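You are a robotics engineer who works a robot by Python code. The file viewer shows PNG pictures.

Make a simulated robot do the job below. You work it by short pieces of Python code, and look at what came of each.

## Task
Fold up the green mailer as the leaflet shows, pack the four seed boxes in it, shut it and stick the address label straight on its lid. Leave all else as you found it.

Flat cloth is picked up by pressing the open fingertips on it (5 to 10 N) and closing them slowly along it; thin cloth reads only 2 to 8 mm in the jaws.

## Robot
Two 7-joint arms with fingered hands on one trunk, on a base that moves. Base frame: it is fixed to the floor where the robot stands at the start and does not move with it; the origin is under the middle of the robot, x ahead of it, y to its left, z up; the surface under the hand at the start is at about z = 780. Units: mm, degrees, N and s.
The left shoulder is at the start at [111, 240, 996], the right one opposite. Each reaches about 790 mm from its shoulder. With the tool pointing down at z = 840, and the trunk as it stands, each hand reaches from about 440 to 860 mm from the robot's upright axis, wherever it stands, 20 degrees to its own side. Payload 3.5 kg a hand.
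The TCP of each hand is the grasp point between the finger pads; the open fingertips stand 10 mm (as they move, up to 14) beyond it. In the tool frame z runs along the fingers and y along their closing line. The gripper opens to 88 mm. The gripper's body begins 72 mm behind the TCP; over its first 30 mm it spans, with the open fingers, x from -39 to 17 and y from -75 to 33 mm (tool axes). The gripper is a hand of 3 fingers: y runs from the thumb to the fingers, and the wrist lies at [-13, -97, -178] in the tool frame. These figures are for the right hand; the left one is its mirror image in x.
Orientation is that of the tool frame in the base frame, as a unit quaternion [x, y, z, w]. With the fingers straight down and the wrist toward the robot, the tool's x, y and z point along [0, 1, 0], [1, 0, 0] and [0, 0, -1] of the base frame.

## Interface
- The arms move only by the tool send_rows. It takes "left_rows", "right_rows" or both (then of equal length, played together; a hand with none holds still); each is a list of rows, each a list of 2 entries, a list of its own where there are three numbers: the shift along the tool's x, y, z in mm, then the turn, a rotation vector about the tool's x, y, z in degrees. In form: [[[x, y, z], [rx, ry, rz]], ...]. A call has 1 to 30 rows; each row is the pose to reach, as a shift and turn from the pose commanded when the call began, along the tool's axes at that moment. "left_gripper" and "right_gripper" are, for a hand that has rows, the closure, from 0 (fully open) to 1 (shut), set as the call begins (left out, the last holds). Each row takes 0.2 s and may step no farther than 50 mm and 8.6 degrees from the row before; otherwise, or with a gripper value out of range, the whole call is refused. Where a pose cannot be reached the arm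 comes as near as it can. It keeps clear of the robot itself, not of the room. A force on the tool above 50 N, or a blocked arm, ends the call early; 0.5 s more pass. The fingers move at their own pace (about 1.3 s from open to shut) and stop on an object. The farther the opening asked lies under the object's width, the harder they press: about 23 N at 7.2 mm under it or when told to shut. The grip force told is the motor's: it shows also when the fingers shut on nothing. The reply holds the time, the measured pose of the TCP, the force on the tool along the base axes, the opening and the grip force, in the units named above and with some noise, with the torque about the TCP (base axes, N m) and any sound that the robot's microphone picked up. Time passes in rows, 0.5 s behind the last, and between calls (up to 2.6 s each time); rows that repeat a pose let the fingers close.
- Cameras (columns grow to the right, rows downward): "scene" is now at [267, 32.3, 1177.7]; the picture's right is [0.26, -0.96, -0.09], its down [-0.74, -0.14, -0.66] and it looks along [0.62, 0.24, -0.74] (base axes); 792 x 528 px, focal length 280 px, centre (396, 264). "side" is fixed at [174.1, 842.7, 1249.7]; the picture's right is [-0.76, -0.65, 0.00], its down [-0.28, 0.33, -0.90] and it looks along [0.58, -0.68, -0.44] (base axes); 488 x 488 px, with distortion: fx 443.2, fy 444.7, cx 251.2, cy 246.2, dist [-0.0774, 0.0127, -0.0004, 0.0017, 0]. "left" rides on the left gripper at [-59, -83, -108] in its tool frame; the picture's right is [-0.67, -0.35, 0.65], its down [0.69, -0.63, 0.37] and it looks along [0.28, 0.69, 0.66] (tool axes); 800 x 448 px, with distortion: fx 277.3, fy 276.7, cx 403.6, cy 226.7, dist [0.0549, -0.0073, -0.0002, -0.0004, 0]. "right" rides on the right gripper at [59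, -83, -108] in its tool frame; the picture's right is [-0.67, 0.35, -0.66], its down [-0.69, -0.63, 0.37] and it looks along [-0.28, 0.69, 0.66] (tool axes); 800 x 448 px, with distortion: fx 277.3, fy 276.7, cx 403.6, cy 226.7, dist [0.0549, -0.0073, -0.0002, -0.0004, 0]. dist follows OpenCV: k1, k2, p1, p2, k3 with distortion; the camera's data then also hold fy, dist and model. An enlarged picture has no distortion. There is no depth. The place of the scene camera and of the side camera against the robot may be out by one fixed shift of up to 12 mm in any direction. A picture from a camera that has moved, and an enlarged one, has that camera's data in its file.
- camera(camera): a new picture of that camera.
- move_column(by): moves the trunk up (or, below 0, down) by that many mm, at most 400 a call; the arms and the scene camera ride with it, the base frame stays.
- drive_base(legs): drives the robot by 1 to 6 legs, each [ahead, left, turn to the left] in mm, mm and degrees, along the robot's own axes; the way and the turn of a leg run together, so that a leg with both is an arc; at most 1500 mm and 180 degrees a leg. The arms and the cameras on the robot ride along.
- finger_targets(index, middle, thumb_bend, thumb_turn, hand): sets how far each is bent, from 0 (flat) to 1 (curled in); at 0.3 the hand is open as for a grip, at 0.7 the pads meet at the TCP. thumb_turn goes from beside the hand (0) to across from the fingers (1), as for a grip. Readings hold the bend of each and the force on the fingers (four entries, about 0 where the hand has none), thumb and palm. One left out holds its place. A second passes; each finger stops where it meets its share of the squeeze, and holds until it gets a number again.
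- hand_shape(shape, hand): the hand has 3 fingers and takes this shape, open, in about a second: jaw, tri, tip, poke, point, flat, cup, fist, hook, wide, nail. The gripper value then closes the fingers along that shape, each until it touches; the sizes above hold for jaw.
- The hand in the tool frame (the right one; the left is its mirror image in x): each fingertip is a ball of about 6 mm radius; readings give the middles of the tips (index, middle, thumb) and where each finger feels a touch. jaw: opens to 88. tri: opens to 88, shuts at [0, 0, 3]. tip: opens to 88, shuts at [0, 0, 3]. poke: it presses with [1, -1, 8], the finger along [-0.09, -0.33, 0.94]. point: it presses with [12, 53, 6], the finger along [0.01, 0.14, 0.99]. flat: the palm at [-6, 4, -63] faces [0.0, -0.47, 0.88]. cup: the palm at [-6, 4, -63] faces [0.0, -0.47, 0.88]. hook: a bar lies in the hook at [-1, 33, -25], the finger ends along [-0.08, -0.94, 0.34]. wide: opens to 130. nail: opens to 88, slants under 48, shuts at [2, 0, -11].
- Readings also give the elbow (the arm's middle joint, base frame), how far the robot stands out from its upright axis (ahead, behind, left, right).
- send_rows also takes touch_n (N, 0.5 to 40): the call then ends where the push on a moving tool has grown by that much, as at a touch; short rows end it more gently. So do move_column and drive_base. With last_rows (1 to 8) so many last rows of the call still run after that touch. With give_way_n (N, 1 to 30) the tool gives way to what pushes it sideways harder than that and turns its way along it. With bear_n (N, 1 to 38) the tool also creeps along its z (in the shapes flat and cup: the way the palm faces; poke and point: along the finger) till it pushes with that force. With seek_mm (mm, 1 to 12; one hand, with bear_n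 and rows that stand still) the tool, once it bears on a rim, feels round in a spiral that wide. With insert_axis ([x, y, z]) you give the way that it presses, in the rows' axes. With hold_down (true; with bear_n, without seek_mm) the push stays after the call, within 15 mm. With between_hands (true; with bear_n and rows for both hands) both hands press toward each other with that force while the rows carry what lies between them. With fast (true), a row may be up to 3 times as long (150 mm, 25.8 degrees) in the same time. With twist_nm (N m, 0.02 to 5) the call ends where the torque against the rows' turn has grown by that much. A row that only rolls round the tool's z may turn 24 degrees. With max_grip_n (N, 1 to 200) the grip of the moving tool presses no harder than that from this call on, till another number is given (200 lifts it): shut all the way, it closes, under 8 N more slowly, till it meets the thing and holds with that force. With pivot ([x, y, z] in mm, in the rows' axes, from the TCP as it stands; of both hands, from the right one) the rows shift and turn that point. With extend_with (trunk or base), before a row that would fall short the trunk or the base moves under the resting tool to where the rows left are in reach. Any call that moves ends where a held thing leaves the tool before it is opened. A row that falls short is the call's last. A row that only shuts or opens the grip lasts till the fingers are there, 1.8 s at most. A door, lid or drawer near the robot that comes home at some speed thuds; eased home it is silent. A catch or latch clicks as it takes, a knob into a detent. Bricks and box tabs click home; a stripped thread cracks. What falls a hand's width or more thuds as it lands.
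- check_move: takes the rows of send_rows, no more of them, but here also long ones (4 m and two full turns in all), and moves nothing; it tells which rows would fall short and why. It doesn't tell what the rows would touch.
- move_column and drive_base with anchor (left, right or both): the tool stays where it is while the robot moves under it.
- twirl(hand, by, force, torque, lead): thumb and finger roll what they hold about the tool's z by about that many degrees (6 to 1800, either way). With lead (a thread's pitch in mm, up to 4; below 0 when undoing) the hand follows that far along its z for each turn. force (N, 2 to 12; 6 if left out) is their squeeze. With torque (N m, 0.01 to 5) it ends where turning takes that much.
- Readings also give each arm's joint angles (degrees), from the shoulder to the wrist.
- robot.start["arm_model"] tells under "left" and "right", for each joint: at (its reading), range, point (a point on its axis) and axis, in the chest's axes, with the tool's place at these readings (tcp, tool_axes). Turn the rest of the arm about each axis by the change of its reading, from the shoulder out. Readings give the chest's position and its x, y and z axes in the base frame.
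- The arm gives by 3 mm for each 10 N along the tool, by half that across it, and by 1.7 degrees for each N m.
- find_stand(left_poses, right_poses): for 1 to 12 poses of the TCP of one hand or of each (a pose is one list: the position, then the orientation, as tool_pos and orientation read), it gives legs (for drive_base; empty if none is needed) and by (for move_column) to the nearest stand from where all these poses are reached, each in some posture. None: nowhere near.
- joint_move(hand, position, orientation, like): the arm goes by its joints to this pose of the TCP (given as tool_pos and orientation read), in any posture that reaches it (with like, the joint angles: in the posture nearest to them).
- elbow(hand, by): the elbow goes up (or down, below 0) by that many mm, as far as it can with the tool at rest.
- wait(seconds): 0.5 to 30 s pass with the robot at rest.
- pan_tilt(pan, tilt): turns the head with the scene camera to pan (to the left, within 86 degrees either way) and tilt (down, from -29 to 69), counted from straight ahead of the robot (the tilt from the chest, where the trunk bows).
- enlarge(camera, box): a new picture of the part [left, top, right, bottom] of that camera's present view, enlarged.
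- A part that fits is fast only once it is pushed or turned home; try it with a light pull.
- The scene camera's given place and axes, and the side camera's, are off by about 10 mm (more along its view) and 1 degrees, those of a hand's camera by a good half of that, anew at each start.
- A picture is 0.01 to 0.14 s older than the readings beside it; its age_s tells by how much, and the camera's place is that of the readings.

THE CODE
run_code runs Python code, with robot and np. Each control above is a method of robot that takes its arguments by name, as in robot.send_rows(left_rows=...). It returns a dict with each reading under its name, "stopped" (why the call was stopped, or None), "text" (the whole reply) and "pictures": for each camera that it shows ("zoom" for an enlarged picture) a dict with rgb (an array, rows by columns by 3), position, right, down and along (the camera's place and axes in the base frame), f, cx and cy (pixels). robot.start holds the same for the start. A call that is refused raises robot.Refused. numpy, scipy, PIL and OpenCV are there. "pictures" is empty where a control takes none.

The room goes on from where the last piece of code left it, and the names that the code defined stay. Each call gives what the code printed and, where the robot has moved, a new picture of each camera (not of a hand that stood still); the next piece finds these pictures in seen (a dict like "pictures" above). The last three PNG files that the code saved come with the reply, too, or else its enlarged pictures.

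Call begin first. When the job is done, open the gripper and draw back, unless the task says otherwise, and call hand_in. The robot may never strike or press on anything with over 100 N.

Request:
begin()

```text
The code runs in /workdir/runs/start0.
time_s: 0.0
left_tool_pos: [406.8, 320.0, 1058.3]
left_orientation: [0.708, 0.706, 0.0, 0.0]
left_wrist_force: [0.0, -0.6, 0.9]
left_wrist_torque: [0.01, 0.0, 0.03]
left_finger_gap: 87.7
left_grip_force: 0.2
left_shape: jaw
left_bend: [0.3, 0.3, 0.3, 0.97]
left_finger forces: [0.1, 0.0, 0.0, 0.0, 0.1, 0.0]
left_fingertips: [[-4.6, 48.5, 2.5], [9.3, 50.1, 2.9], [0.7, -49.8, 0.6]]
left_joint angles: [16.0, 104.1, 52.5, 124.5, 141.9, -117.2, 87.5]
left_elbow: [159.1, 524.0, 1085.9]
right_tool_pos: [460.2, -75.2, 1024.8]
right_orientation: [0.708, 0.706, -0.001, 0.0]
right_wrist_force: [-0.6, 0.4, 0.5]
right_wrist_torque: [-0.01, -0.03, 0.03]
right_finger_gap: 87.7
right_grip_force: 0.1
right_shape: jaw
right_bend: [0.3, 0.3, 0.3, 0.97]
right_finger forces: [0.0, 0.1, 0.0, 0.0, 0.0, 0.1]
right_fingertips: [[5.0, 49.3, 2.3], [-9.0, 49.6, 2.7], [0.0, -50.1, 1.2]]
right_joint angles: [147.3, 65.8, -87.5, 124.2, -116.8, 99.6, -120.6]
right_elbow: [318.3, -372.2, 1214.8]
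trunk travel left (down, up): [-100.0, 355.0]
robot x, y, heading: [-1.7, -2.6, 0.0]
stands out: [525.0, 241.0, 595.0, 434.0]
chest position: [71.9, 0.7, 1009.0]
chest axes: [[0.945, -0.0003, -0.327], [0.0, 1.0, -0.0009], [0.327, 0.0009, 0.945]]
head pan, tilt: [15.9, 29.9]
at 0 s; pictures: scene, right, left, side
```

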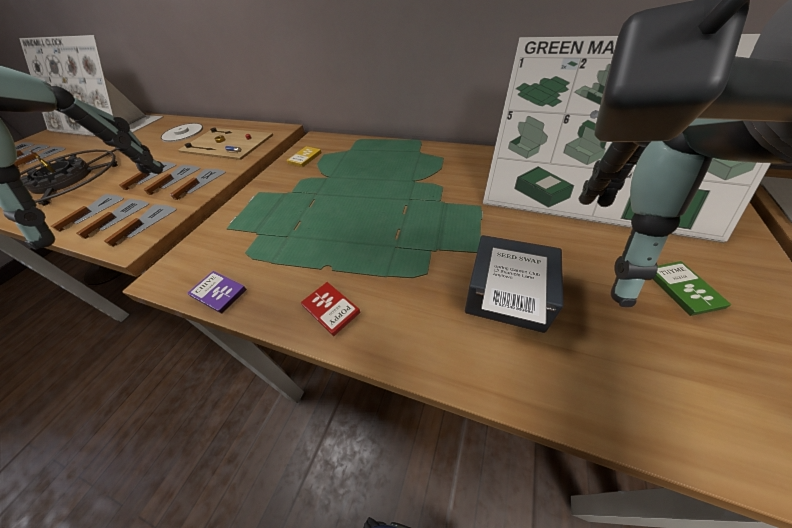

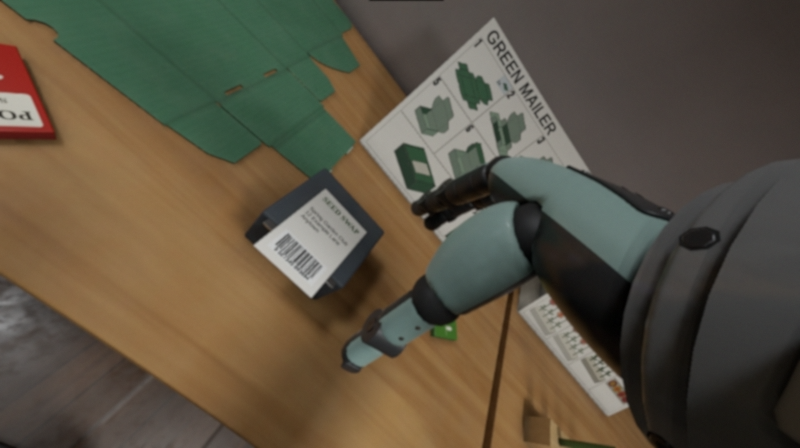

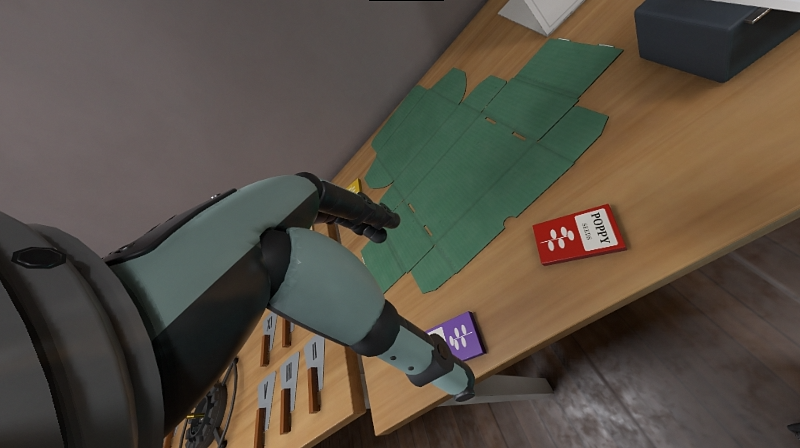

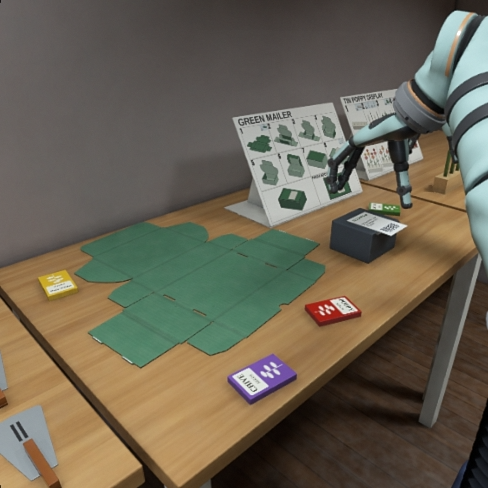

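```python
print(robot.start.keys())
print(robot.start['arm_model'])
for k,v in robot.start['pictures'].items():
    print(k,{a:b for a,b in v.items() if a!='rgb'})
r=robot.enlarge(camera='side',box=[225,95,375,245])
r=robot.enlarge(camera='scene',box=[470,20,790,260])
```

```text
dict_keys(['stopped', 'text', 'time_s', 'left_tool_pos', 'left_orientation', 'left_wrist_force', 'left_wrist_torque', 'left_finger_gap', 'left_grip_force', 'left_shape', 'left_bend', 'left_finger forces', 'left_fingertips', 'left_joint angles', 'left_elbow', 'right_tool_pos', 'right_orientation', 'right_wrist_force', 'right_wrist_torque', 'right_finger_gap', 'right_grip_force', 'right_shape', 'right_bend', 'right_finger forces', 'right_fingertips', 'right_joint angles', 'right_elbow', 'trunk travel left (down, up)', 'robot x, y, heading', 'stands out', 'chest position', 'chest axes', 'head pan, tilt', 'pictures', 'arm_model'])
{'left': {'at': [16.0, 104.15, 52.51, 124.51, 141.88, -117.23, 87.54], 'range': [[-66.0, 170.0], [-23.0, 147.0], [-147.0, 147.0], [2.0, 144.0], [-164.0, 164.0], [-164.0, 164.0], [-172.0, 172.0]], 'point': [[36.0, 172.1, 0.4], [41.4, 239.3, 1.3], [42.7, 326.8, 23.6], [56.0, 524.2, 101.8], [88.9, 475.5, 177.5], [145.7, 331.1, 294.7], [191.4, 331.2, 264.2]], 'axis': [[0.0014, -0.9551, -0.2963], [0.9603, -0.0814, 0.2668], [-0.0134, -0.9688, -0.2473], [0.9316, 0.0778, -0.3552], [-0.2918, 0.7426, -0.6028], [-0.8965, -0.0371, -0.4415], [-0.8315, -0.001, 0.5555]], 'slides': [False, False, False, False, False, False, False], 'tcp': [295.8, 318.7, 158.8], 'tool_axes': [[-0.0004, 1.0, 0.0011], [0.9441, 0.0001, 0.3297], [0.3297, 0.0012, -0.9441]]}, 'right': {'at': [147.32, 65.79, -87.53, 124.2, -116.76, 99.61, -120.61], 'range': [[-66.0, 170.0], [-23.0, 147.0], [-147.0, 147.0], [2.0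, 144.0], [-164.0, 164.0], [-164.0, 164.0], [-172.0, 172.0]], 'point': [[36.1, -173.9, 0.1], [46.7, -230.5, 35.2], [78.7, -280.4, 103.3], [164.1, -373.1, 274.8], [188.0, -282.2, 293.7], [208.2, -89.3, 280.6], [253.9, -89.2, 250.1]], 'axis': [[-0.0008, -0.9556, 0.2947], [0.8436, -0.1589, -0.5129], [0.3545, -0.5527, 0.7542], [-0.8602, 0.1235, 0.4948], [0.104, 0.9923, -0.067], [0.0014, 0.4434, -0.8963], [0.8312, 0.0014, -0.556]], 'slides': [False, False, False, False, False, False, False], 'tcp': [358.2, -76.3, 144.6], 'tool_axes': [[0.0002, 1.0, 0.0028], [0.9443, -0.0011, 0.3291], [0.3291, 0.0026, -0.9443]]}}
scene {'position': array([ 267. ,   32.3, 1177.7]), 'right': array([ 0.2584, -0.962 , -0.0885]), 'down': array([-0.7366, -0.1369, -0.6623]), 'along': array([ 0.625 ,  0.2364, -0.744 ]), 'f': 280.1, 'cx': 396.0, 'cy': 264.0, 'age_s': 0.1}
right {'position': array([ 379.4,  -14.1, 1135.7]), 'right': array([ 0.3489, -0.6706,  0.6547]), 'down': array([-0.6306, -0.6847, -0.3653]), 'along': array([ 0.6932, -0.2854, -0.6618]), 'f': 277.3, 'cx': 403.6, 'cy': 226.7, 'fy': 276.7, 'dist': array([ 0.0549, -0.0073, -0.0002, -0.0004,  0.    ]), 'model': 'radial', 'age_s': 0.087}
left {'position': array([ 324.5,  262.5, 1165.3]), 'right': array([-0.3478, -0.6706, -0.6552]), 'down': array([-0.629 ,  0.6851, -0.3674]), 'along': array([ 0.6952,  0.2844, -0.6602]), 'f': 277.3, 'cx': 403.6, 'cy': 226.7, 'fy': 276.7, 'dist': array([ 0.0549, -0.0073, -0.0002, -0.0004,  0.    ]), 'model': 'radial', 'age_s': 0.099}
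side {'position': array([ 174.1,  842.7, 1249.7]), 'right': array([-0.7613, -0.6484,  0.    ]), 'down': array([-0.2834,  0.3328, -0.8994]), 'along': array([ 0.5831, -0.6847, -0.4372]), 'f': 443.2, 'cx': 251.2, 'cy': 246.2, 'fy': 444.7, 'dist': array([-0.0774,  0.0127, -0.0004,  0.0017,  0.    ]), 'model': 'radial', 'age_s': 0.115}
at 0 s; pictures: 002_zoom.png, 003_zoom.png
```

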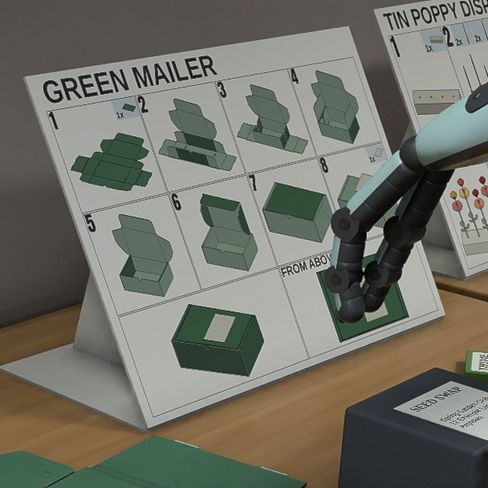

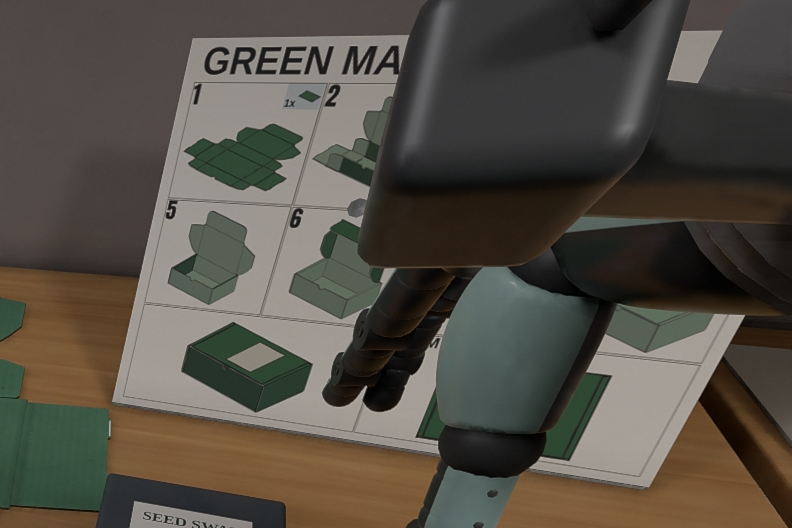

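```python
import numpy as np, cv2
from scipy.spatial.transform import Rotation as Rot, Slerp
from PIL import Image
np.set_printoptions(precision=1,suppress=True,linewidth=150)
S={'r':robot.start}
def upd(r):
    S['r']=r; return r
def pose(h,r=None):
    r=r or S['r']
    return np.array(r[h+'_tool_pos'],float), Rot.from_quat(r[h+'_orientation'])
def brief(r=None,hs=('left','right')):
    r=r or S['r']
    print('t',r['time_s'],'stopped:',r['stopped'])
    for h in hs:
        if h+'_tool_pos' in r:
            R=Rot.from_quat(r[h+'_orientation']).as_matrix()
            print(' ',h,'p',r[h+'_tool_pos'],'z',np.round(R[:,2],2).tolist(),'y',np.round(R[:,1],2).tolist(),'F',r[h+'_wrist_force'],'gap',r[h+'_finger_gap'],'g',r[h+'_grip_force'],'ff',r[h+'_finger forces'])
def ray(pic,u,v):
    f=pic['f'];fy=pic.get('fy',f)
    if 'dist' in pic and pic['dist'] is not None:
        K=np.array([[f,0,pic['cx']],[0,fy,pic['cy']],[0,0,1.]])
        x,y=cv2.undistortPoints(np.array([[[u,v]]],float),K,np.array(pic['dist'],float))[0,0]
    else:
        x=(u-pic['cx'])/f;y=(v-pic['cy'])/fy
    d=np.array(pic['along'])+x*np.array(pic['right'])+y*np.array(pic['down'])
    return np.array(pic['position'],float),d/np.linalg.norm(d)
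def onz(pic,u,v,z=780):
    o,d=ray(pic,u,v); return o+d*(z-o[2])/d[2]
def proj(pic,P):
    P=np.atleast_2d(np.array(P,float))-np.array(pic['position'])
    c=np.stack([P@pic['right'],P@pic['down'],P@pic['along']],1)
    f=pic['f'];fy=pic.get('fy',f)
    x=c[:,0]/c[:,2];y=c[:,1]/c[:,2]
    if 'dist' in pic and pic['dist'] is not None:
        k1,k2,p1,p2,k3=pic['dist'];r2=x*x+y*y;s=1+k1*r2+k2*r2*r2+k3*r2**3
        x,y=x*s+2*p1*x*y+p2*(r2+2*x*x),y*s+p1*(r2+2*y*y)+2*p2*x*y
    return np.stack([x*f+pic['cx'],y*fy+pic['cy']],1)
def tri(*obs):
    A=np.zeros((3,3));b=np.zeros(3)
    for pic,u,v in obs:
        o,d=ray(pic,u,v);M=np.eye(3)-np.outer(d,d);A+=M;b+=M@o
    p=np.linalg.solve(A,b)
    e=[np.linalg.norm(np.cross(p-ray(pic,u,v)[0],ray(pic,u,v)[1])) for pic,u,v in obs]
    return p,np.array(e)
def save(img,name,scale=1):
    im=Image.fromarray(np.asarray(img).astype(np.uint8))
    if scale!=1: im=im.resize((int(im.width*scale),int(im.height*scale)),Image.LANCZOS)
    im.save(name)
def RZY(z,y):
    z=np.array(z,float);z/=np.linalg.norm(z);y=np.array(y,float);y=y-z*(y@z);y/=np.linalg.norm(y)
    return Rot.from_matrix(np.stack([np.cross(y,z),y,z],1))
DOWN=RZY([0,0,-1],[1,0,0])
def path(p0,R0,wps,step=40,astep=7):
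    out=[];pa,Ra=p0,R0
    for w in wps:
        p,R=w[0],w[1]
        p=pa if p is None else np.array(p,float); R=Ra if R is None else R
        st=w[2] if len(w)>2 else step
        rv=(Ra.inv()*R).as_rotvec()
        n=max(1,int(np.ceil(np.linalg.norm(p-pa)/st-1e-6)),int(np.ceil(np.degrees(np.linalg.norm(rv))/astep-1e-6)))
        for i in range(1,n+1):
            out.append((pa+(p-pa)*i/n,Ra*Rot.from_rotvec(rv*i/n)))
        pa,Ra=p,R
    return out
def torows(p0,R0,ps):
    return [[R0.inv().apply(p-p0).tolist(),np.degrees((R0.inv()*R).as_rotvec()).tolist()] for p,R in ps]
p,R=pose('right')
rows=torows(p,R,path(p,R,[([430,-330,1040],None)]))
print(robot.check_move(right_rows=rows)['text'])
r=upd(robot.send_rows(right_rows=rows))
print(r['text'])
```

```text
every row is in reach
right fingertips at the last pose, as now bent (base frame): [[479.0, -325.0, 1040.0], [480.0, -339.0, 1038.0], [380.0, -330.0, 1041.0]]
time_s: 2.0
left_tool_pos: [406.4, 319.9, 1058.8]
left_orientation: [0.708, 0.706, -0.002, 0.0]
left_wrist_force: [0.1, -0.2, -0.8]
left_wrist_torque: [0.02, 0.04, -0.03]
left_finger_gap: 87.7
left_grip_force: 0.1
left_shape: jaw
left_bend: [0.3, 0.3, 0.3, 0.97]
left_finger forces: [0.1, 0.1, 0.1, 0.1, 0.1, 0.0]
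left_fingertips: [[-4.6, 48.5, 2.5], [9.3, 50.1, 2.9], [0.7, -49.8, 0.6]]
left_joint angles: [16.0, 104.3, 52.4, 124.4, 141.8, -117.0, 87.4]
left_elbow: [157.8, 523.6, 1085.6]
right_tool_pos: [429.4, -331.1, 1039.9]
right_orientation: [0.707, 0.707, -0.001, -0.001]
right_wrist_force: [-0.3, 0.0, -0.1]
right_wrist_torque: [-0.02, -0.01, -0.02]
right_finger_gap: 87.8
right_grip_force: 0.1
right_shape: jaw
right_bend: [0.3, 0.3, 0.3, 0.97]
right_finger forces: [0.1, 0.1, 0.0, 0.0, 0.1, 0.0]
right_fingertips: [[5.0, 49.3, 2.3], [-9.0, 49.6, 2.7], [0.0, -50.1, 1.2]]
right_joint angles: [143.8, 116.7, -86.3, 129.6, -113.1, 102.9, -167.8]
right_elbow: [136.6, -525.7, 1101.9]
right joints allow a turn about the tool's z of: [100.0, 0.0]
trunk travel left (down, up): [-100.0, 355.0]
robot x, y, heading: [-1.7, -2.6, 0.0]
stands out: [494.0, 241.0, 594.0, 594.0]
chest position: [70.9, 0.0, 1009.7]
chest axes: [[0.9451, -0.0001, -0.3267], [0.0, 1.0, -0.0003], [0.3267, 0.0003, 0.9451]]
head pan, tilt: [15.9, 29.9]
at 2 s; pictures: scene, right, side
```

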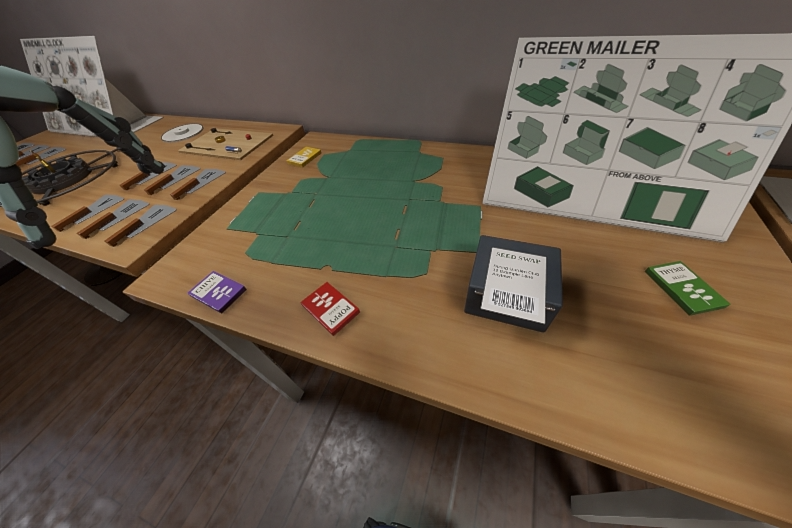

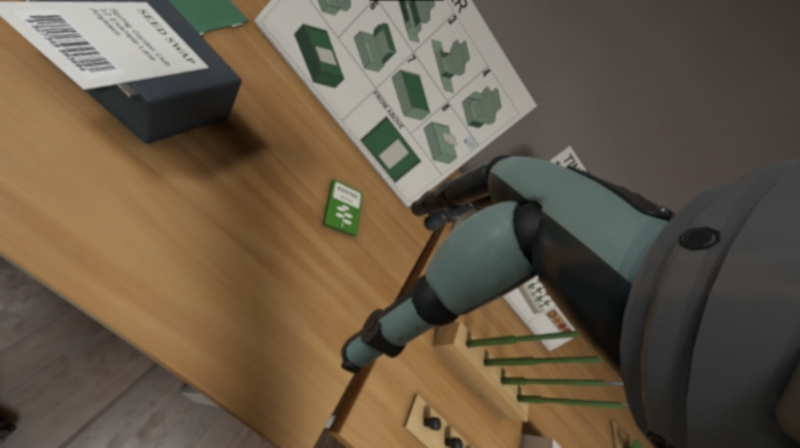

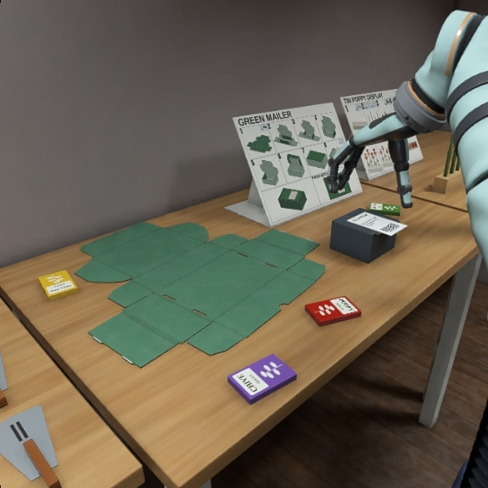

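```python
r=robot.enlarge(camera='scene',box=[500,50,650,150])
r=robot.enlarge(camera='scene',box=[630,50,792,158])
r=robot.enlarge(camera='scene',box=[490,105,640,215])
```

```text
at 2 s; pictures: 007_zoom.png, 008_zoom.png, 009_zoom.png
```

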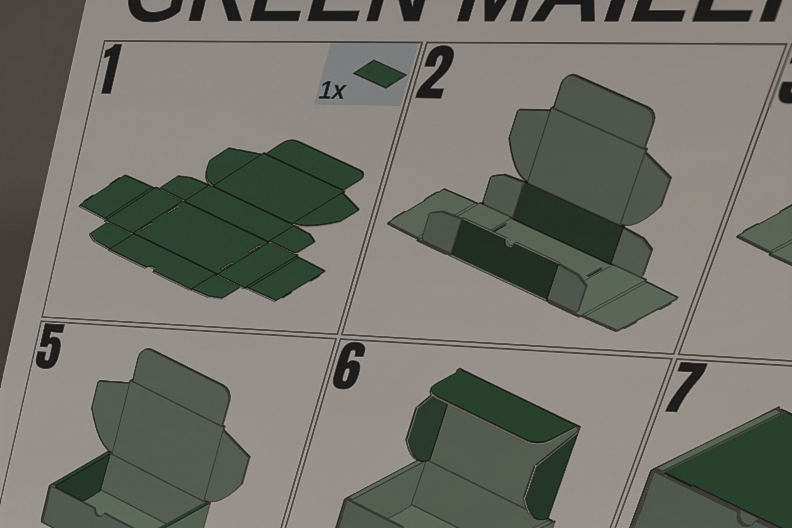

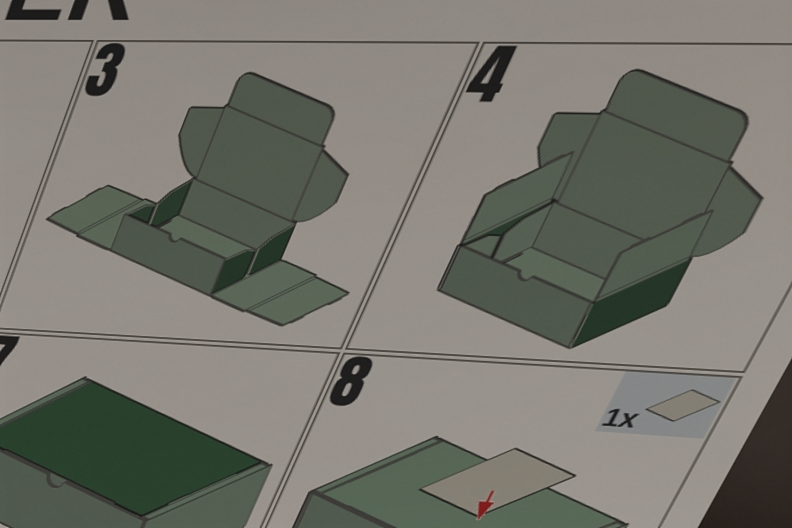

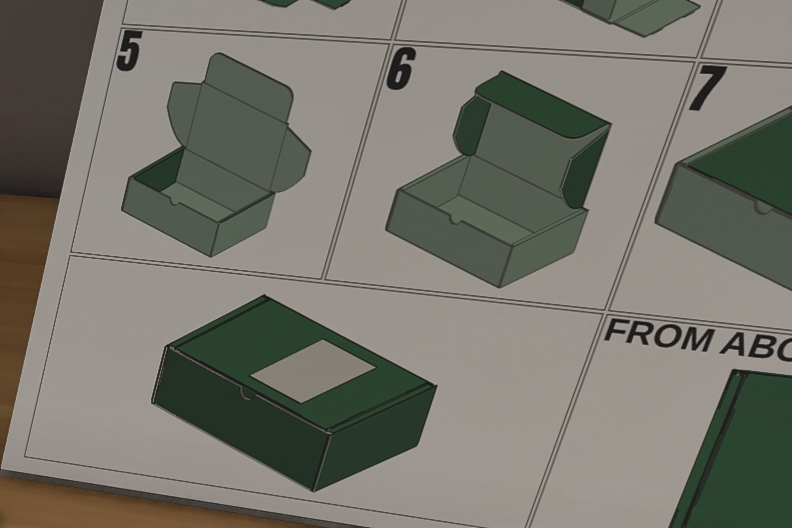

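```python
r=robot.enlarge(camera='scene',box=[600,115,792,243])
r=robot.enlarge(camera='scene',box=[215,120,495,306])
r=robot.enlarge(camera='scene',box=[430,220,610,340])
```

```text
at 2 s; pictures: 010_zoom.png, 011_zoom.png, 012_zoom.png
```

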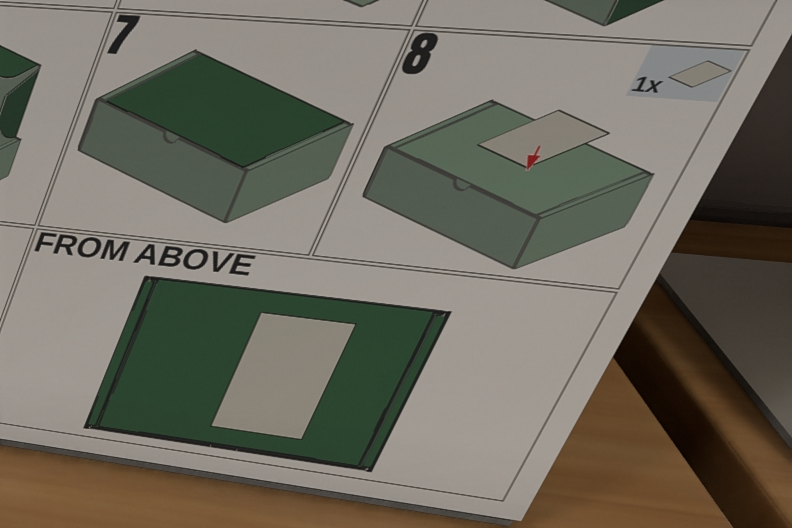

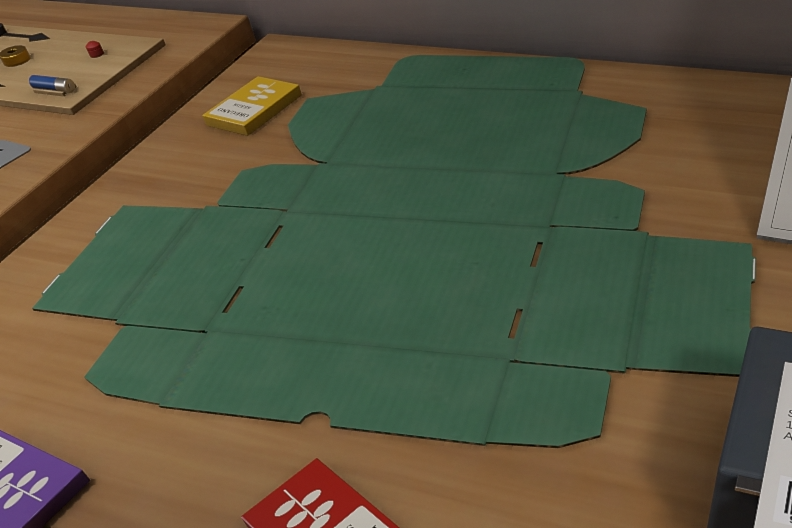

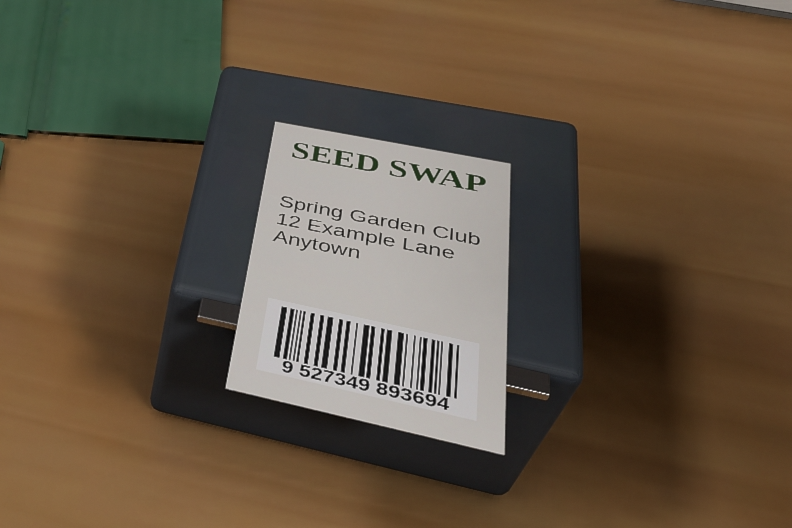

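```python
def ortho(pic,x0,x1,y0,y1,z=782,s=1.5,grid=50):
    H=int((x1-x0)*s);W=int((y1-y0)*s)
    xs=x1-(np.arange(H)+.5)/s; ys=y1-(np.arange(W)+.5)/s
    X,Y=np.meshgrid(xs,ys,indexing='ij')
    uv=proj(pic,np.stack([X.ravel(),Y.ravel(),np.full(X.size,z)],1)).reshape(H,W,2).astype(np.float32)
    im=cv2.remap(np.ascontiguousarray(pic['rgb']).astype(np.uint8),uv[...,0]-.5,uv[...,1]-.5,cv2.INTER_CUBIC)
    if grid:
        for x in range(int(np.ceil(x0/grid))*grid,int(x1),grid):
            v=int((x1-x)*s); cv2.line(im,(0,v),(8,v),(255,255,0),1); cv2.putText(im,str(x),(10,v+4),0,0.4,(255,255,0),1)
            for y in range(int(np.ceil(y0/grid))*grid,int(y1),grid):
                u=int((y1-y)*s); cv2.drawMarker(im,(u,v),(255,255,0),cv2.MARKER_CROSS,5,1)
        for y in range(int(np.ceil(y0/grid))*grid,int(y1),grid):
            u=int((y1-y)*s); cv2.line(im,(u,0),(u,8),(255,255,0),1); cv2.putText(im,str(y),(u-12,20),0,0.4,(255,255,0),1)
    return im
zs=robot.enlarge(camera='scene',box=[120,90,570,390])['pictures']['zoom']
zd=robot.enlarge(camera='side',box=[0,130,400,488])['pictures']['zoom']
save(ortho(zs,380,1020,-100,700),'o1.png')
save(ortho(zd,380,1020,-100,700),'o2.png')
save(ortho(robot.start['pictures']['left'],380,1020,-100,700),'o3.png')
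```

```text
at 2 s; pictures: o1.png, o2.png, o3.png
```

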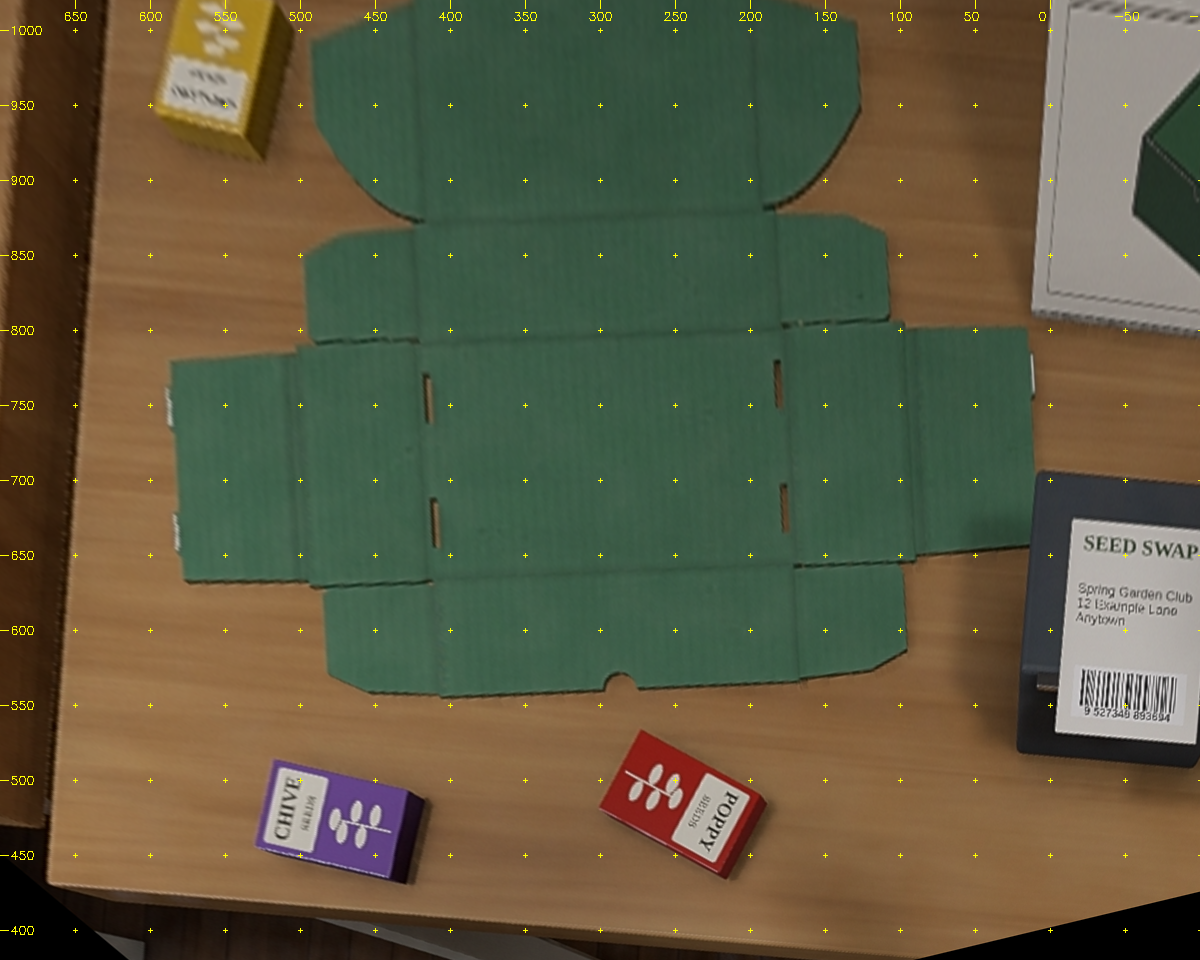

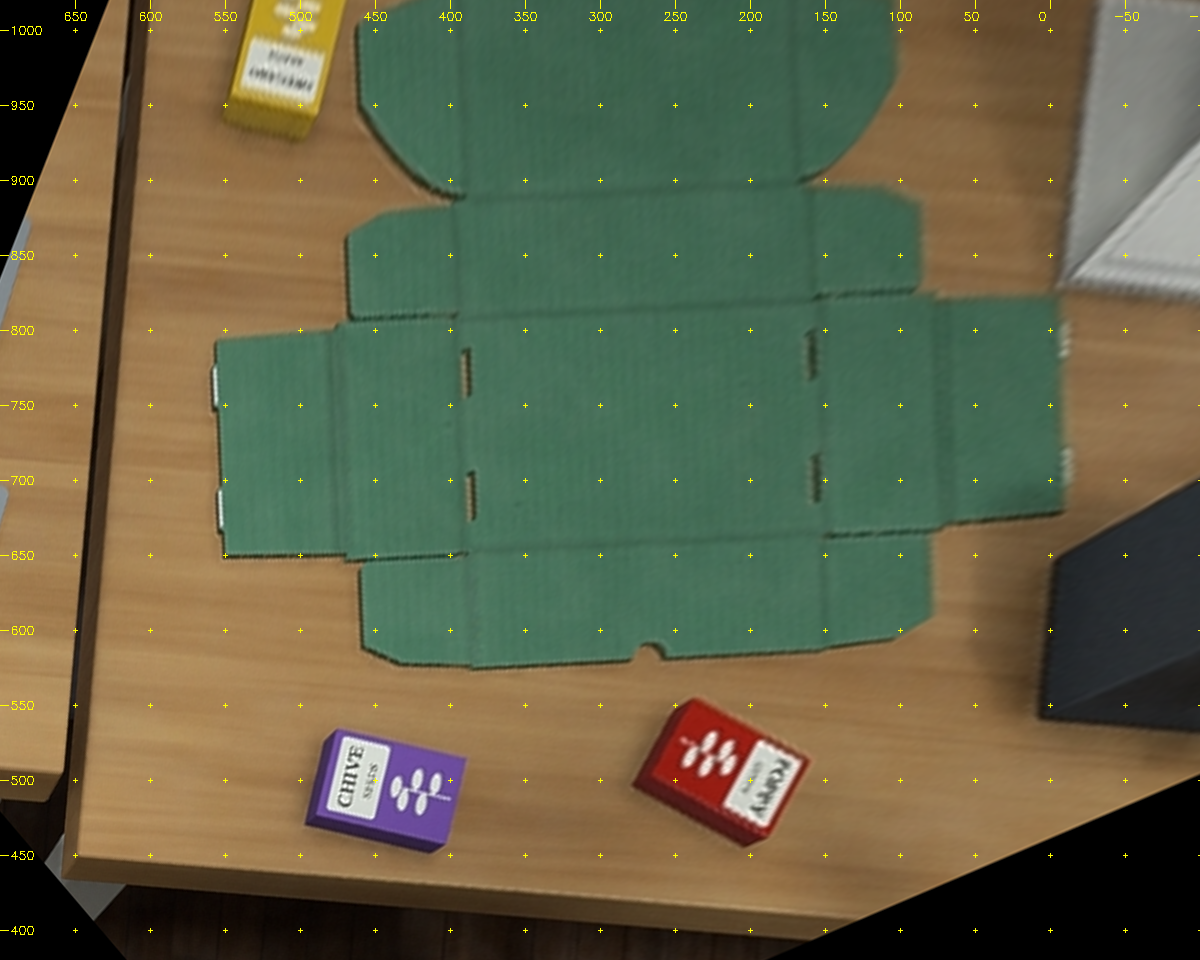

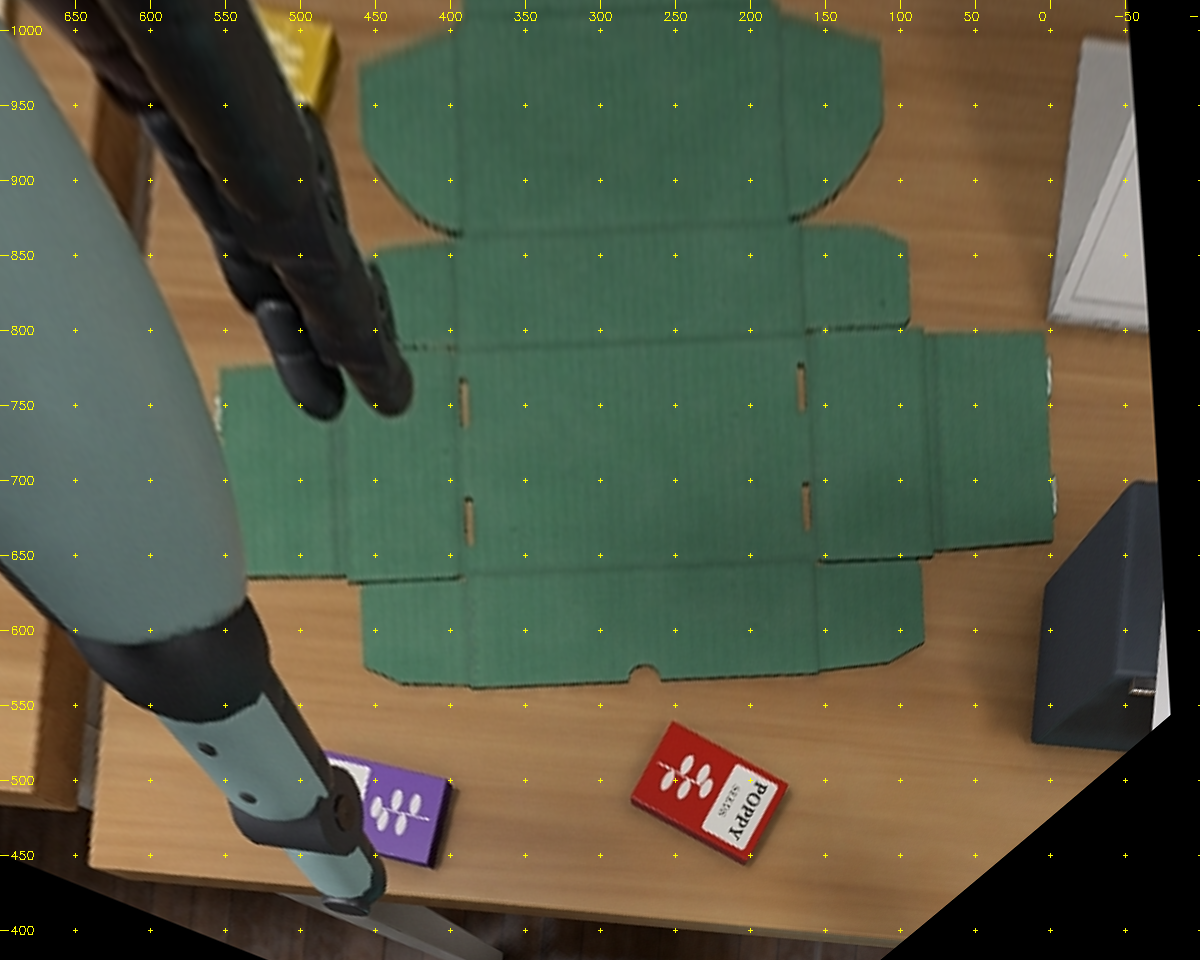

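```python
r=robot.enlarge(camera='side',box=[60,210,180,330])
r=robot.enlarge(camera='side',box=[80,280,200,400])
r=robot.enlarge(camera='side',box=[180,240,340,400])
```

```text
at 2 s; pictures: 015_zoom.png, 016_zoom.png, 017_zoom.png
```

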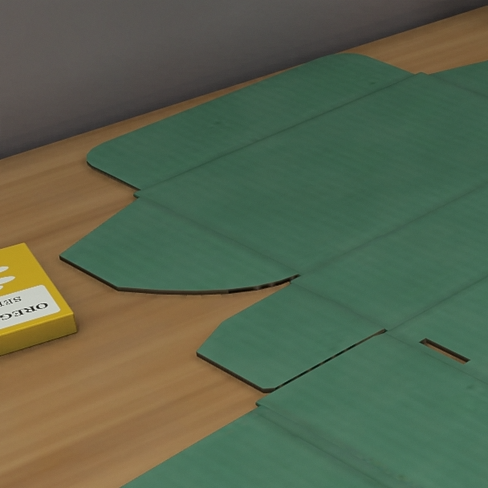

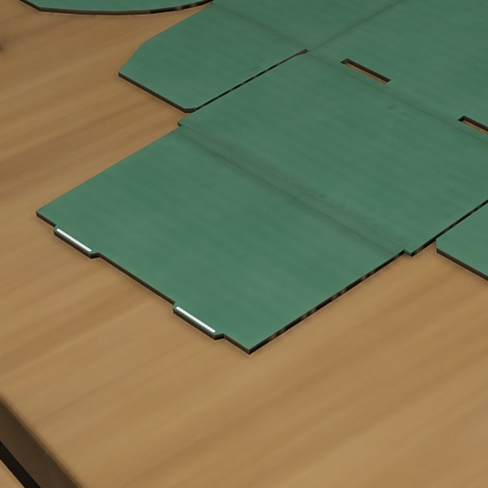

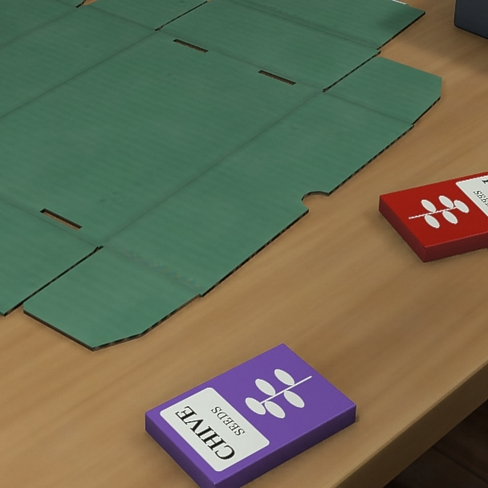

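```python
r=upd(robot.pan_tilt(pan=20,tilt=65))
print(r['text'])
```

```text
time_s: 3.5
left_tool_pos: [406.1, 319.5, 1059.0]
left_orientation: [0.708, 0.706, -0.001, -0.001]
left_wrist_force: [0.5, -0.2, 0.3]
left_wrist_torque: [-0.02, 0.01, 0.01]
left_finger_gap: 87.7
left_grip_force: 0.0
left_shape: jaw
left_bend: [0.3, 0.3, 0.3, 0.97]
left_finger forces: [0.0, 0.1, 0.0, 0.0, 0.0, 0.0]
left_fingertips: [[-4.6, 48.5, 2.5], [9.3, 50.1, 2.9], [0.7, -49.8, 0.6]]
left_joint angles: [16.0, 104.3, 52.4, 124.4, 141.8, -117.0, 87.4]
left_elbow: [157.8, 523.6, 1085.6]
right_tool_pos: [429.8, -331.1, 1040.3]
right_orientation: [0.708, 0.706, -0.001, 0.0]
right_wrist_force: [-0.2, 0.7, -0.1]
right_wrist_torque: [-0.02, 0.02, 0.03]
right_finger_gap: 87.8
right_grip_force: 0.1
right_shape: jaw
right_bend: [0.3, 0.3, 0.3, 0.97]
right_finger forces: [0.0, 0.1, 0.1, 0.0, 0.1, 0.0]
right_fingertips: [[5.0, 49.3, 2.3], [-9.0, 49.6, 2.7], [0.0, -50.1, 1.2]]
right_joint angles: [143.8, 116.5, -86.2, 129.5, -113.1, 102.9, -167.8]
right_elbow: [140.7, -521.1, 1100.9]
trunk travel left (down, up): [-100.0, 355.0]
robot x, y, heading: [-1.7, -2.6, 0.0]
stands out: [494.0, 241.0, 594.0, 594.0]
chest position: [70.7, -0.3, 1009.8]
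chest axes: [[0.9452, 0.0, -0.3265], [0.0, 1.0, 0.0], [0.3265, 0.0, 0.9452]]
head pan, tilt: [20.1, 65.1]
at 3 s; pictures: scene, side
```

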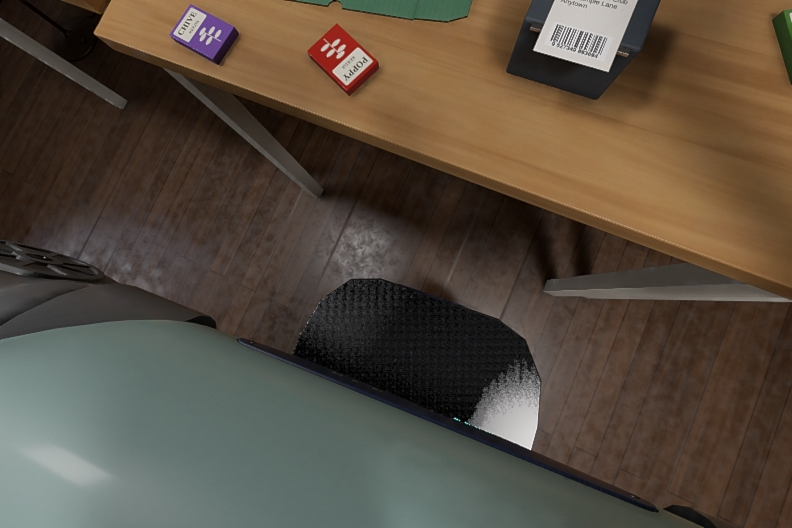

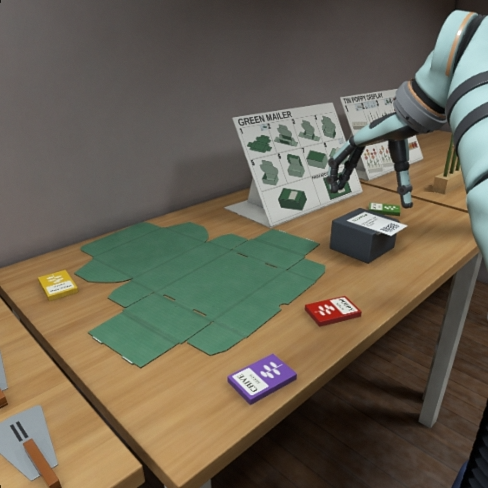

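```python
pic=seen['scene']
for n,uv,z in [('legL',(320,195),0),('legR',(547,288),0),('legnext',(124,105),0),('base1',(355,279),250),('base2',(500,322),250),('base3',(540,375),250),('base4',(295,350),250),('corner',(96,32),780),('edge',(790,283),780)]:
    print(n,onz(pic,*uv,z))
q=DOWN.as_quat().tolist()
print(robot.find_stand(left_poses=[[[720,330,790],q],[[950,520,800],q],[[560,300,790],q]],right_poses=[[[720,220,790],q],[[720,0,790],q]]))
```

```text
legL [479.9 608.5   0. ]
legR [ 392.3 -392.7    0. ]
legnext [ 625.8 1755.6    0. ]
base1 [189.3 265.5 250. ]
base2 [ 210.1 -201.3  250. ]
base3 [ 102.9 -349.9  250. ]
base4 [-88.6 374.2 250. ]
corner [444.7 678.3 780. ]
edge [ 352.7 -345.3  780. ]
Traceback (most recent call last):
  File "code8", line 5, in <module>
    print(robot.find_stand(left_poses=[[[720,330,790],q],[[950,520,800],q],[[560,300,790],q]],right_poses=[[[720,220,790],q],[[720,0,790],q]]))
          ~~~~~~~~~~~~~~~~^^^^^^^^^^^^^^^^^^^^^^^^^^^^^^^^^^^^^^^^^^^^^^^^^^^^^^^^^^^^^^^^^^^^^^^^^^^^^^^^^^^^^^^^^^^^^^^^^^^^^^^^^^^^^^^^^^^^
Refused: a pose must be a list of 7 entries
at 3 s; pictures: none, as the robot has not moved
```

```python
r=upd(robot.move_column(by=100)); brief()
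print(r['chest position'],r['chest axes'],r['trunk travel left (down, up)'])
r=upd(robot.drive_base(legs=[[0,275,0],[110,0,0]])); brief()
r=upd(robot.pan_tilt(pan=0,tilt=40))
print(r['text'])
```

```text
t 5.2 stopped: None
  left p [408.5, 319.8, 1158.6] z [0.0, 0.0, -1.0] y [1.0, -0.0, 0.0] F [0.5, 0.1, 0.5] gap 87.7 g 0.1 ff [0.0, 0.1, 0.0, 0.1, 0.1, 0.1]
  right p [433.3, -330.4, 1138.9] z [0.0, 0.0, -1.0] y [1.0, -0.0, 0.0] F [0.9, 0.6, -0.7] gap 87.8 g 0.1 ff [0.0, 0.1, 0.0, 0.0, 0.0, 0.0]
[25.6, 0.3, 1120.7] [[0.9845, 0.0, -0.1754], [0.0, 1.0, -0.0001], [0.1754, 0.0001, 0.9845]] [-200.0, 255.0]
t 8.6 stopped: None
  left p [520.3, 592.0, 1158.7] z [0.0, 0.0, -1.0] y [1.0, -0.01, 0.0] F [0.6, 0.5, 0.2] gap 87.7 g 0.1 ff [0.0, 0.0, 0.0, 0.0, 0.1, 0.1]
  right p [537.8, -58.6, 1140.5] z [-0.0, 0.0, -1.0] y [1.0, -0.01, -0.0] F [-0.2, -0.5, 0.0] gap 87.8 g 0.0 ff [0.1, 0.0, 0.0, 0.0, 0.1, 0.0]
time_s: 9.9
left_tool_pos: [520.0, 592.1, 1158.5]
left_orientation: [0.709, 0.705, 0.002, -0.001]
left_wrist_force: [0.5, -0.2, -0.3]
left_wrist_torque: [-0.01, 0.04, 0.0]
left_finger_gap: 87.7
left_grip_force: 0.1
left_shape: jaw
left_bend: [0.3, 0.3, 0.3, 0.97]
left_finger forces: [0.1, 0.0, 0.0, 0.0, 0.0, 0.1]
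left_fingertips: [[-4.6, 48.5, 2.5], [9.3, 50.1, 2.9], [0.7, -49.8, 0.6]]
left_joint angles: [22.6, 113.6, 22.8, 121.0, 131.1, -93.4, 72.6]
left_elbow: [216.3, 787.0, 1248.1]
right_tool_pos: [537.8, -58.5, 1140.4]
right_orientation: [0.71, 0.704, 0.0, -0.001]
right_wrist_force: [-0.2, -0.4, 0.2]
right_wrist_torque: [-0.02, -0.03, 0.0]
right_finger_gap: 87.8
right_grip_force: 0.0
right_shape: jaw
right_bend: [0.3, 0.3, 0.3, 0.97]
right_finger forces: [0.1, 0.1, 0.1, 0.0, 0.0, 0.0]
right_fingertips: [[5.0, 49.3, 2.3], [-9.0, 49.6, 2.7], [0.0, -50.1, 1.2]]
right_joint angles: [85.1, 107.7, -43.3, 122.9, -111.1, 93.3, -163.9]
right_elbow: [225.8, -242.9, 1234.5]
trunk travel left (down, up): [-198.0, 256.0]
robot x, y, heading: [111.9, 278.1, -0.6]
stands out: [495.0, 245.0, 585.0, 591.0]
chest position: [134.5, 275.3, 1120.1]
chest axes: [[0.9845, -0.0073, -0.175], [0.0074, 1.0, 0.0], [0.175, -0.0013, 0.9846]]
head pan, tilt: [0.1, 40.1]
at 10 s; pictures: scene, right, left, side
```

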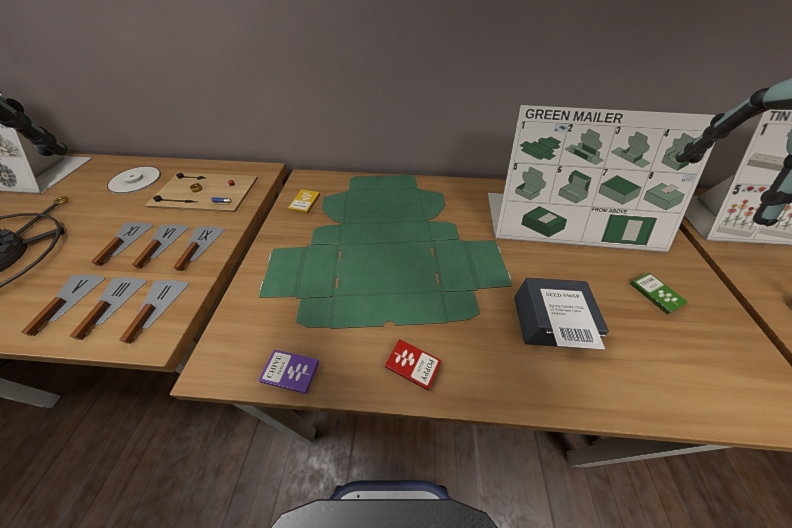

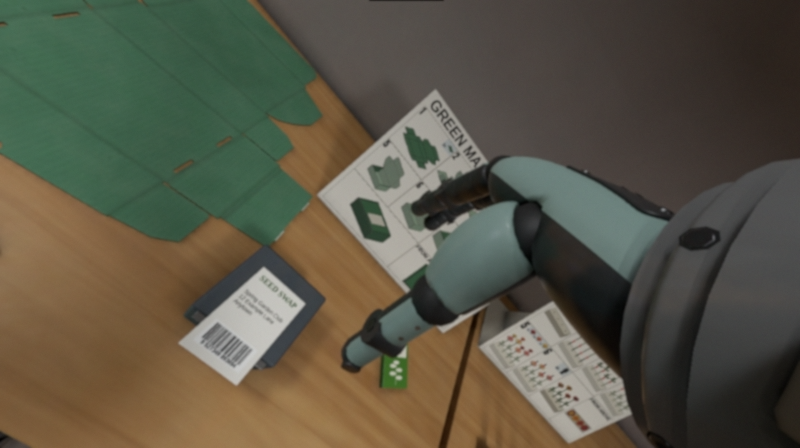

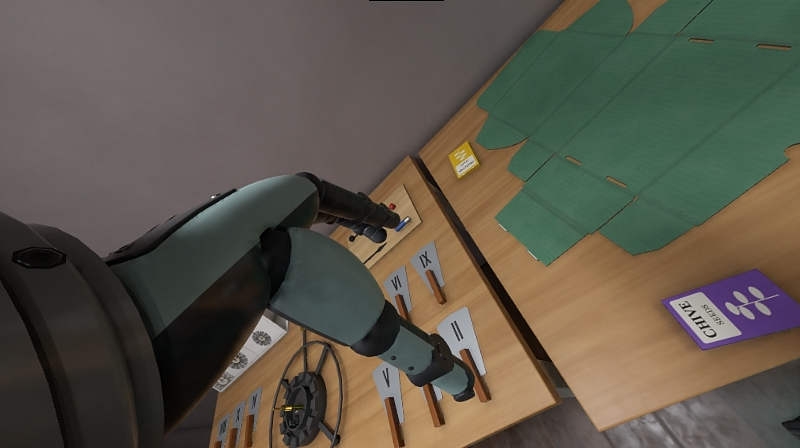

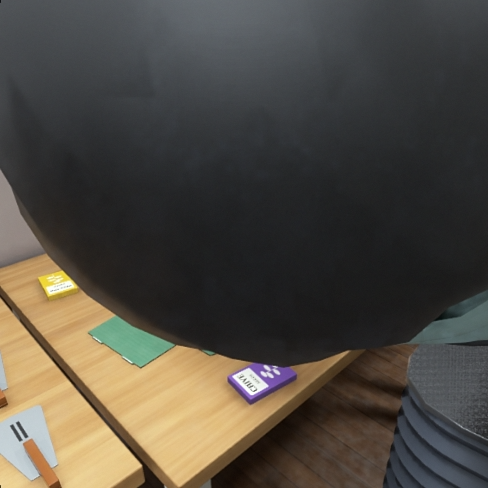

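```python
AM=robot.start['arm_model']
def chest(r=None):
    r=r or S['r']
    return np.array(r['chest position']),np.array(r['chest axes']).T
def fk(h,q,ch=None,full=False):
    m=AM[h];cp,cR=ch or chest()
    Rm=np.eye(3);t=np.zeros(3);pts=[];axs=[]
    for i in range(7):
        a=np.array(m['axis'][i]);a/=np.linalg.norm(a);pt=np.array(m['point'][i])
        pts.append(cp+cR@(Rm@pt+t));axs.append(cR@Rm@a)
        Ri=Rot.from_rotvec(a*np.radians(q[i]-m['at'][i])).as_matrix()
        t=t+Rm@(pt-Ri@pt);Rm=Rm@Ri
    p=cp+cR@(Rm@np.array(m['tcp'])+t);R=cR@Rm@np.array(m['tool_axes']).T
    return (p,R,np.array(pts),np.array(axs)) if full else (p,R)
for h in ('left','right'):
    p,R,pts,axs=fk(h,S['r'][h+'_joint angles'],full=True)
    print(h,p,S['r'][h+'_tool_pos']);print(np.round(R,2));print(pts)
    print('in tool',(pts[4:]-p)@R, np.round(axs[4:]@R,2).tolist())
r=upd(robot.hand_shape(shape='nail',hand='left'))
print(r['left_fingertips'],r['left_bend'],r['left_finger_gap'])
for g in (0.5,0.7):
    r=upd(robot.send_rows(left_rows=[[[0,0,0],[0,0,0]]]*3,left_gripper=g))
    print(g,r['left_fingertips'],r['left_bend'],r['left_finger_gap'])
robot.enlarge(camera='left',box=[300,150,560,400])
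```

```text
left [ 515.2  591.  1161.9] [520.0, 592.1, 1158.5]
[[ 0.  1.  0.]
 [ 1. -0.  0.]
 [ 0.  0. -1.]]
[[ 171.3  447.1 1114.2]
 [ 179.5  514.1 1114.5]
 [ 182.4  597.  1150.1]
 [ 212.3  783.1 1248.7]
 [ 286.6  738.6 1289.7]
 [ 417.7  603.7 1339.4]
 [ 450.9  603.7 1295.6]]
in tool [[ 146.3 -229.1 -128.3]
 [  12.6  -96.9 -177.8]
 [  12.7  -63.8 -133.9]] [[0.69, -0.68, 0.25], [-0.26, -0.96, 0.1], [-0.0, -0.6, -0.8]]
right [ 534.9  -58.7 1142.5] [537.8, -58.5, 1140.4]
[[ 0.  1.  0.]
 [ 1. -0.  0.]
 [ 0.  0. -1.]]
[[ 168.8  101.1 1113.9]
 [ 190.9   38.9 1127.6]
 [ 194.1  -47.3 1154.1]
 [ 225.9 -243.5 1230.2]
 [ 303.2 -202.2 1269.1]
 [ 437.4  -71.1 1320. ]
 [ 470.6  -71.2 1276.3]]
in tool [[-144.8 -230.3 -127.7]
 [ -12.6  -96.9 -177.8]
 [ -12.6  -63.7 -134. ]] [[0.68, 0.69, -0.26], [0.83, 0.11, 0.54], [0.0, 0.6, 0.8]]
[[0.2, 47.8, 2.0], [7.3, -2.6, -35.9], [0.7, -49.8, 0.6]] [0.31, 0.9, 0.3, 0.97] 85.9
0.5 [[-0.1, 28.0, -10.4], [8.1, -2.6, -39.6], [0.8, -29.0, -11.3]] [0.57, 0.93, 0.38, 1.0] 44.0
0.7 [[-1.6, 18.9, -10.1], [8.1, -2.2, -40.6], [-0.9, -20.0, -12.1]] [0.7, 0.93, 0.5, 1.0] 26.1
at 15 s; pictures: scene, left, side, 027_zoom.png
```

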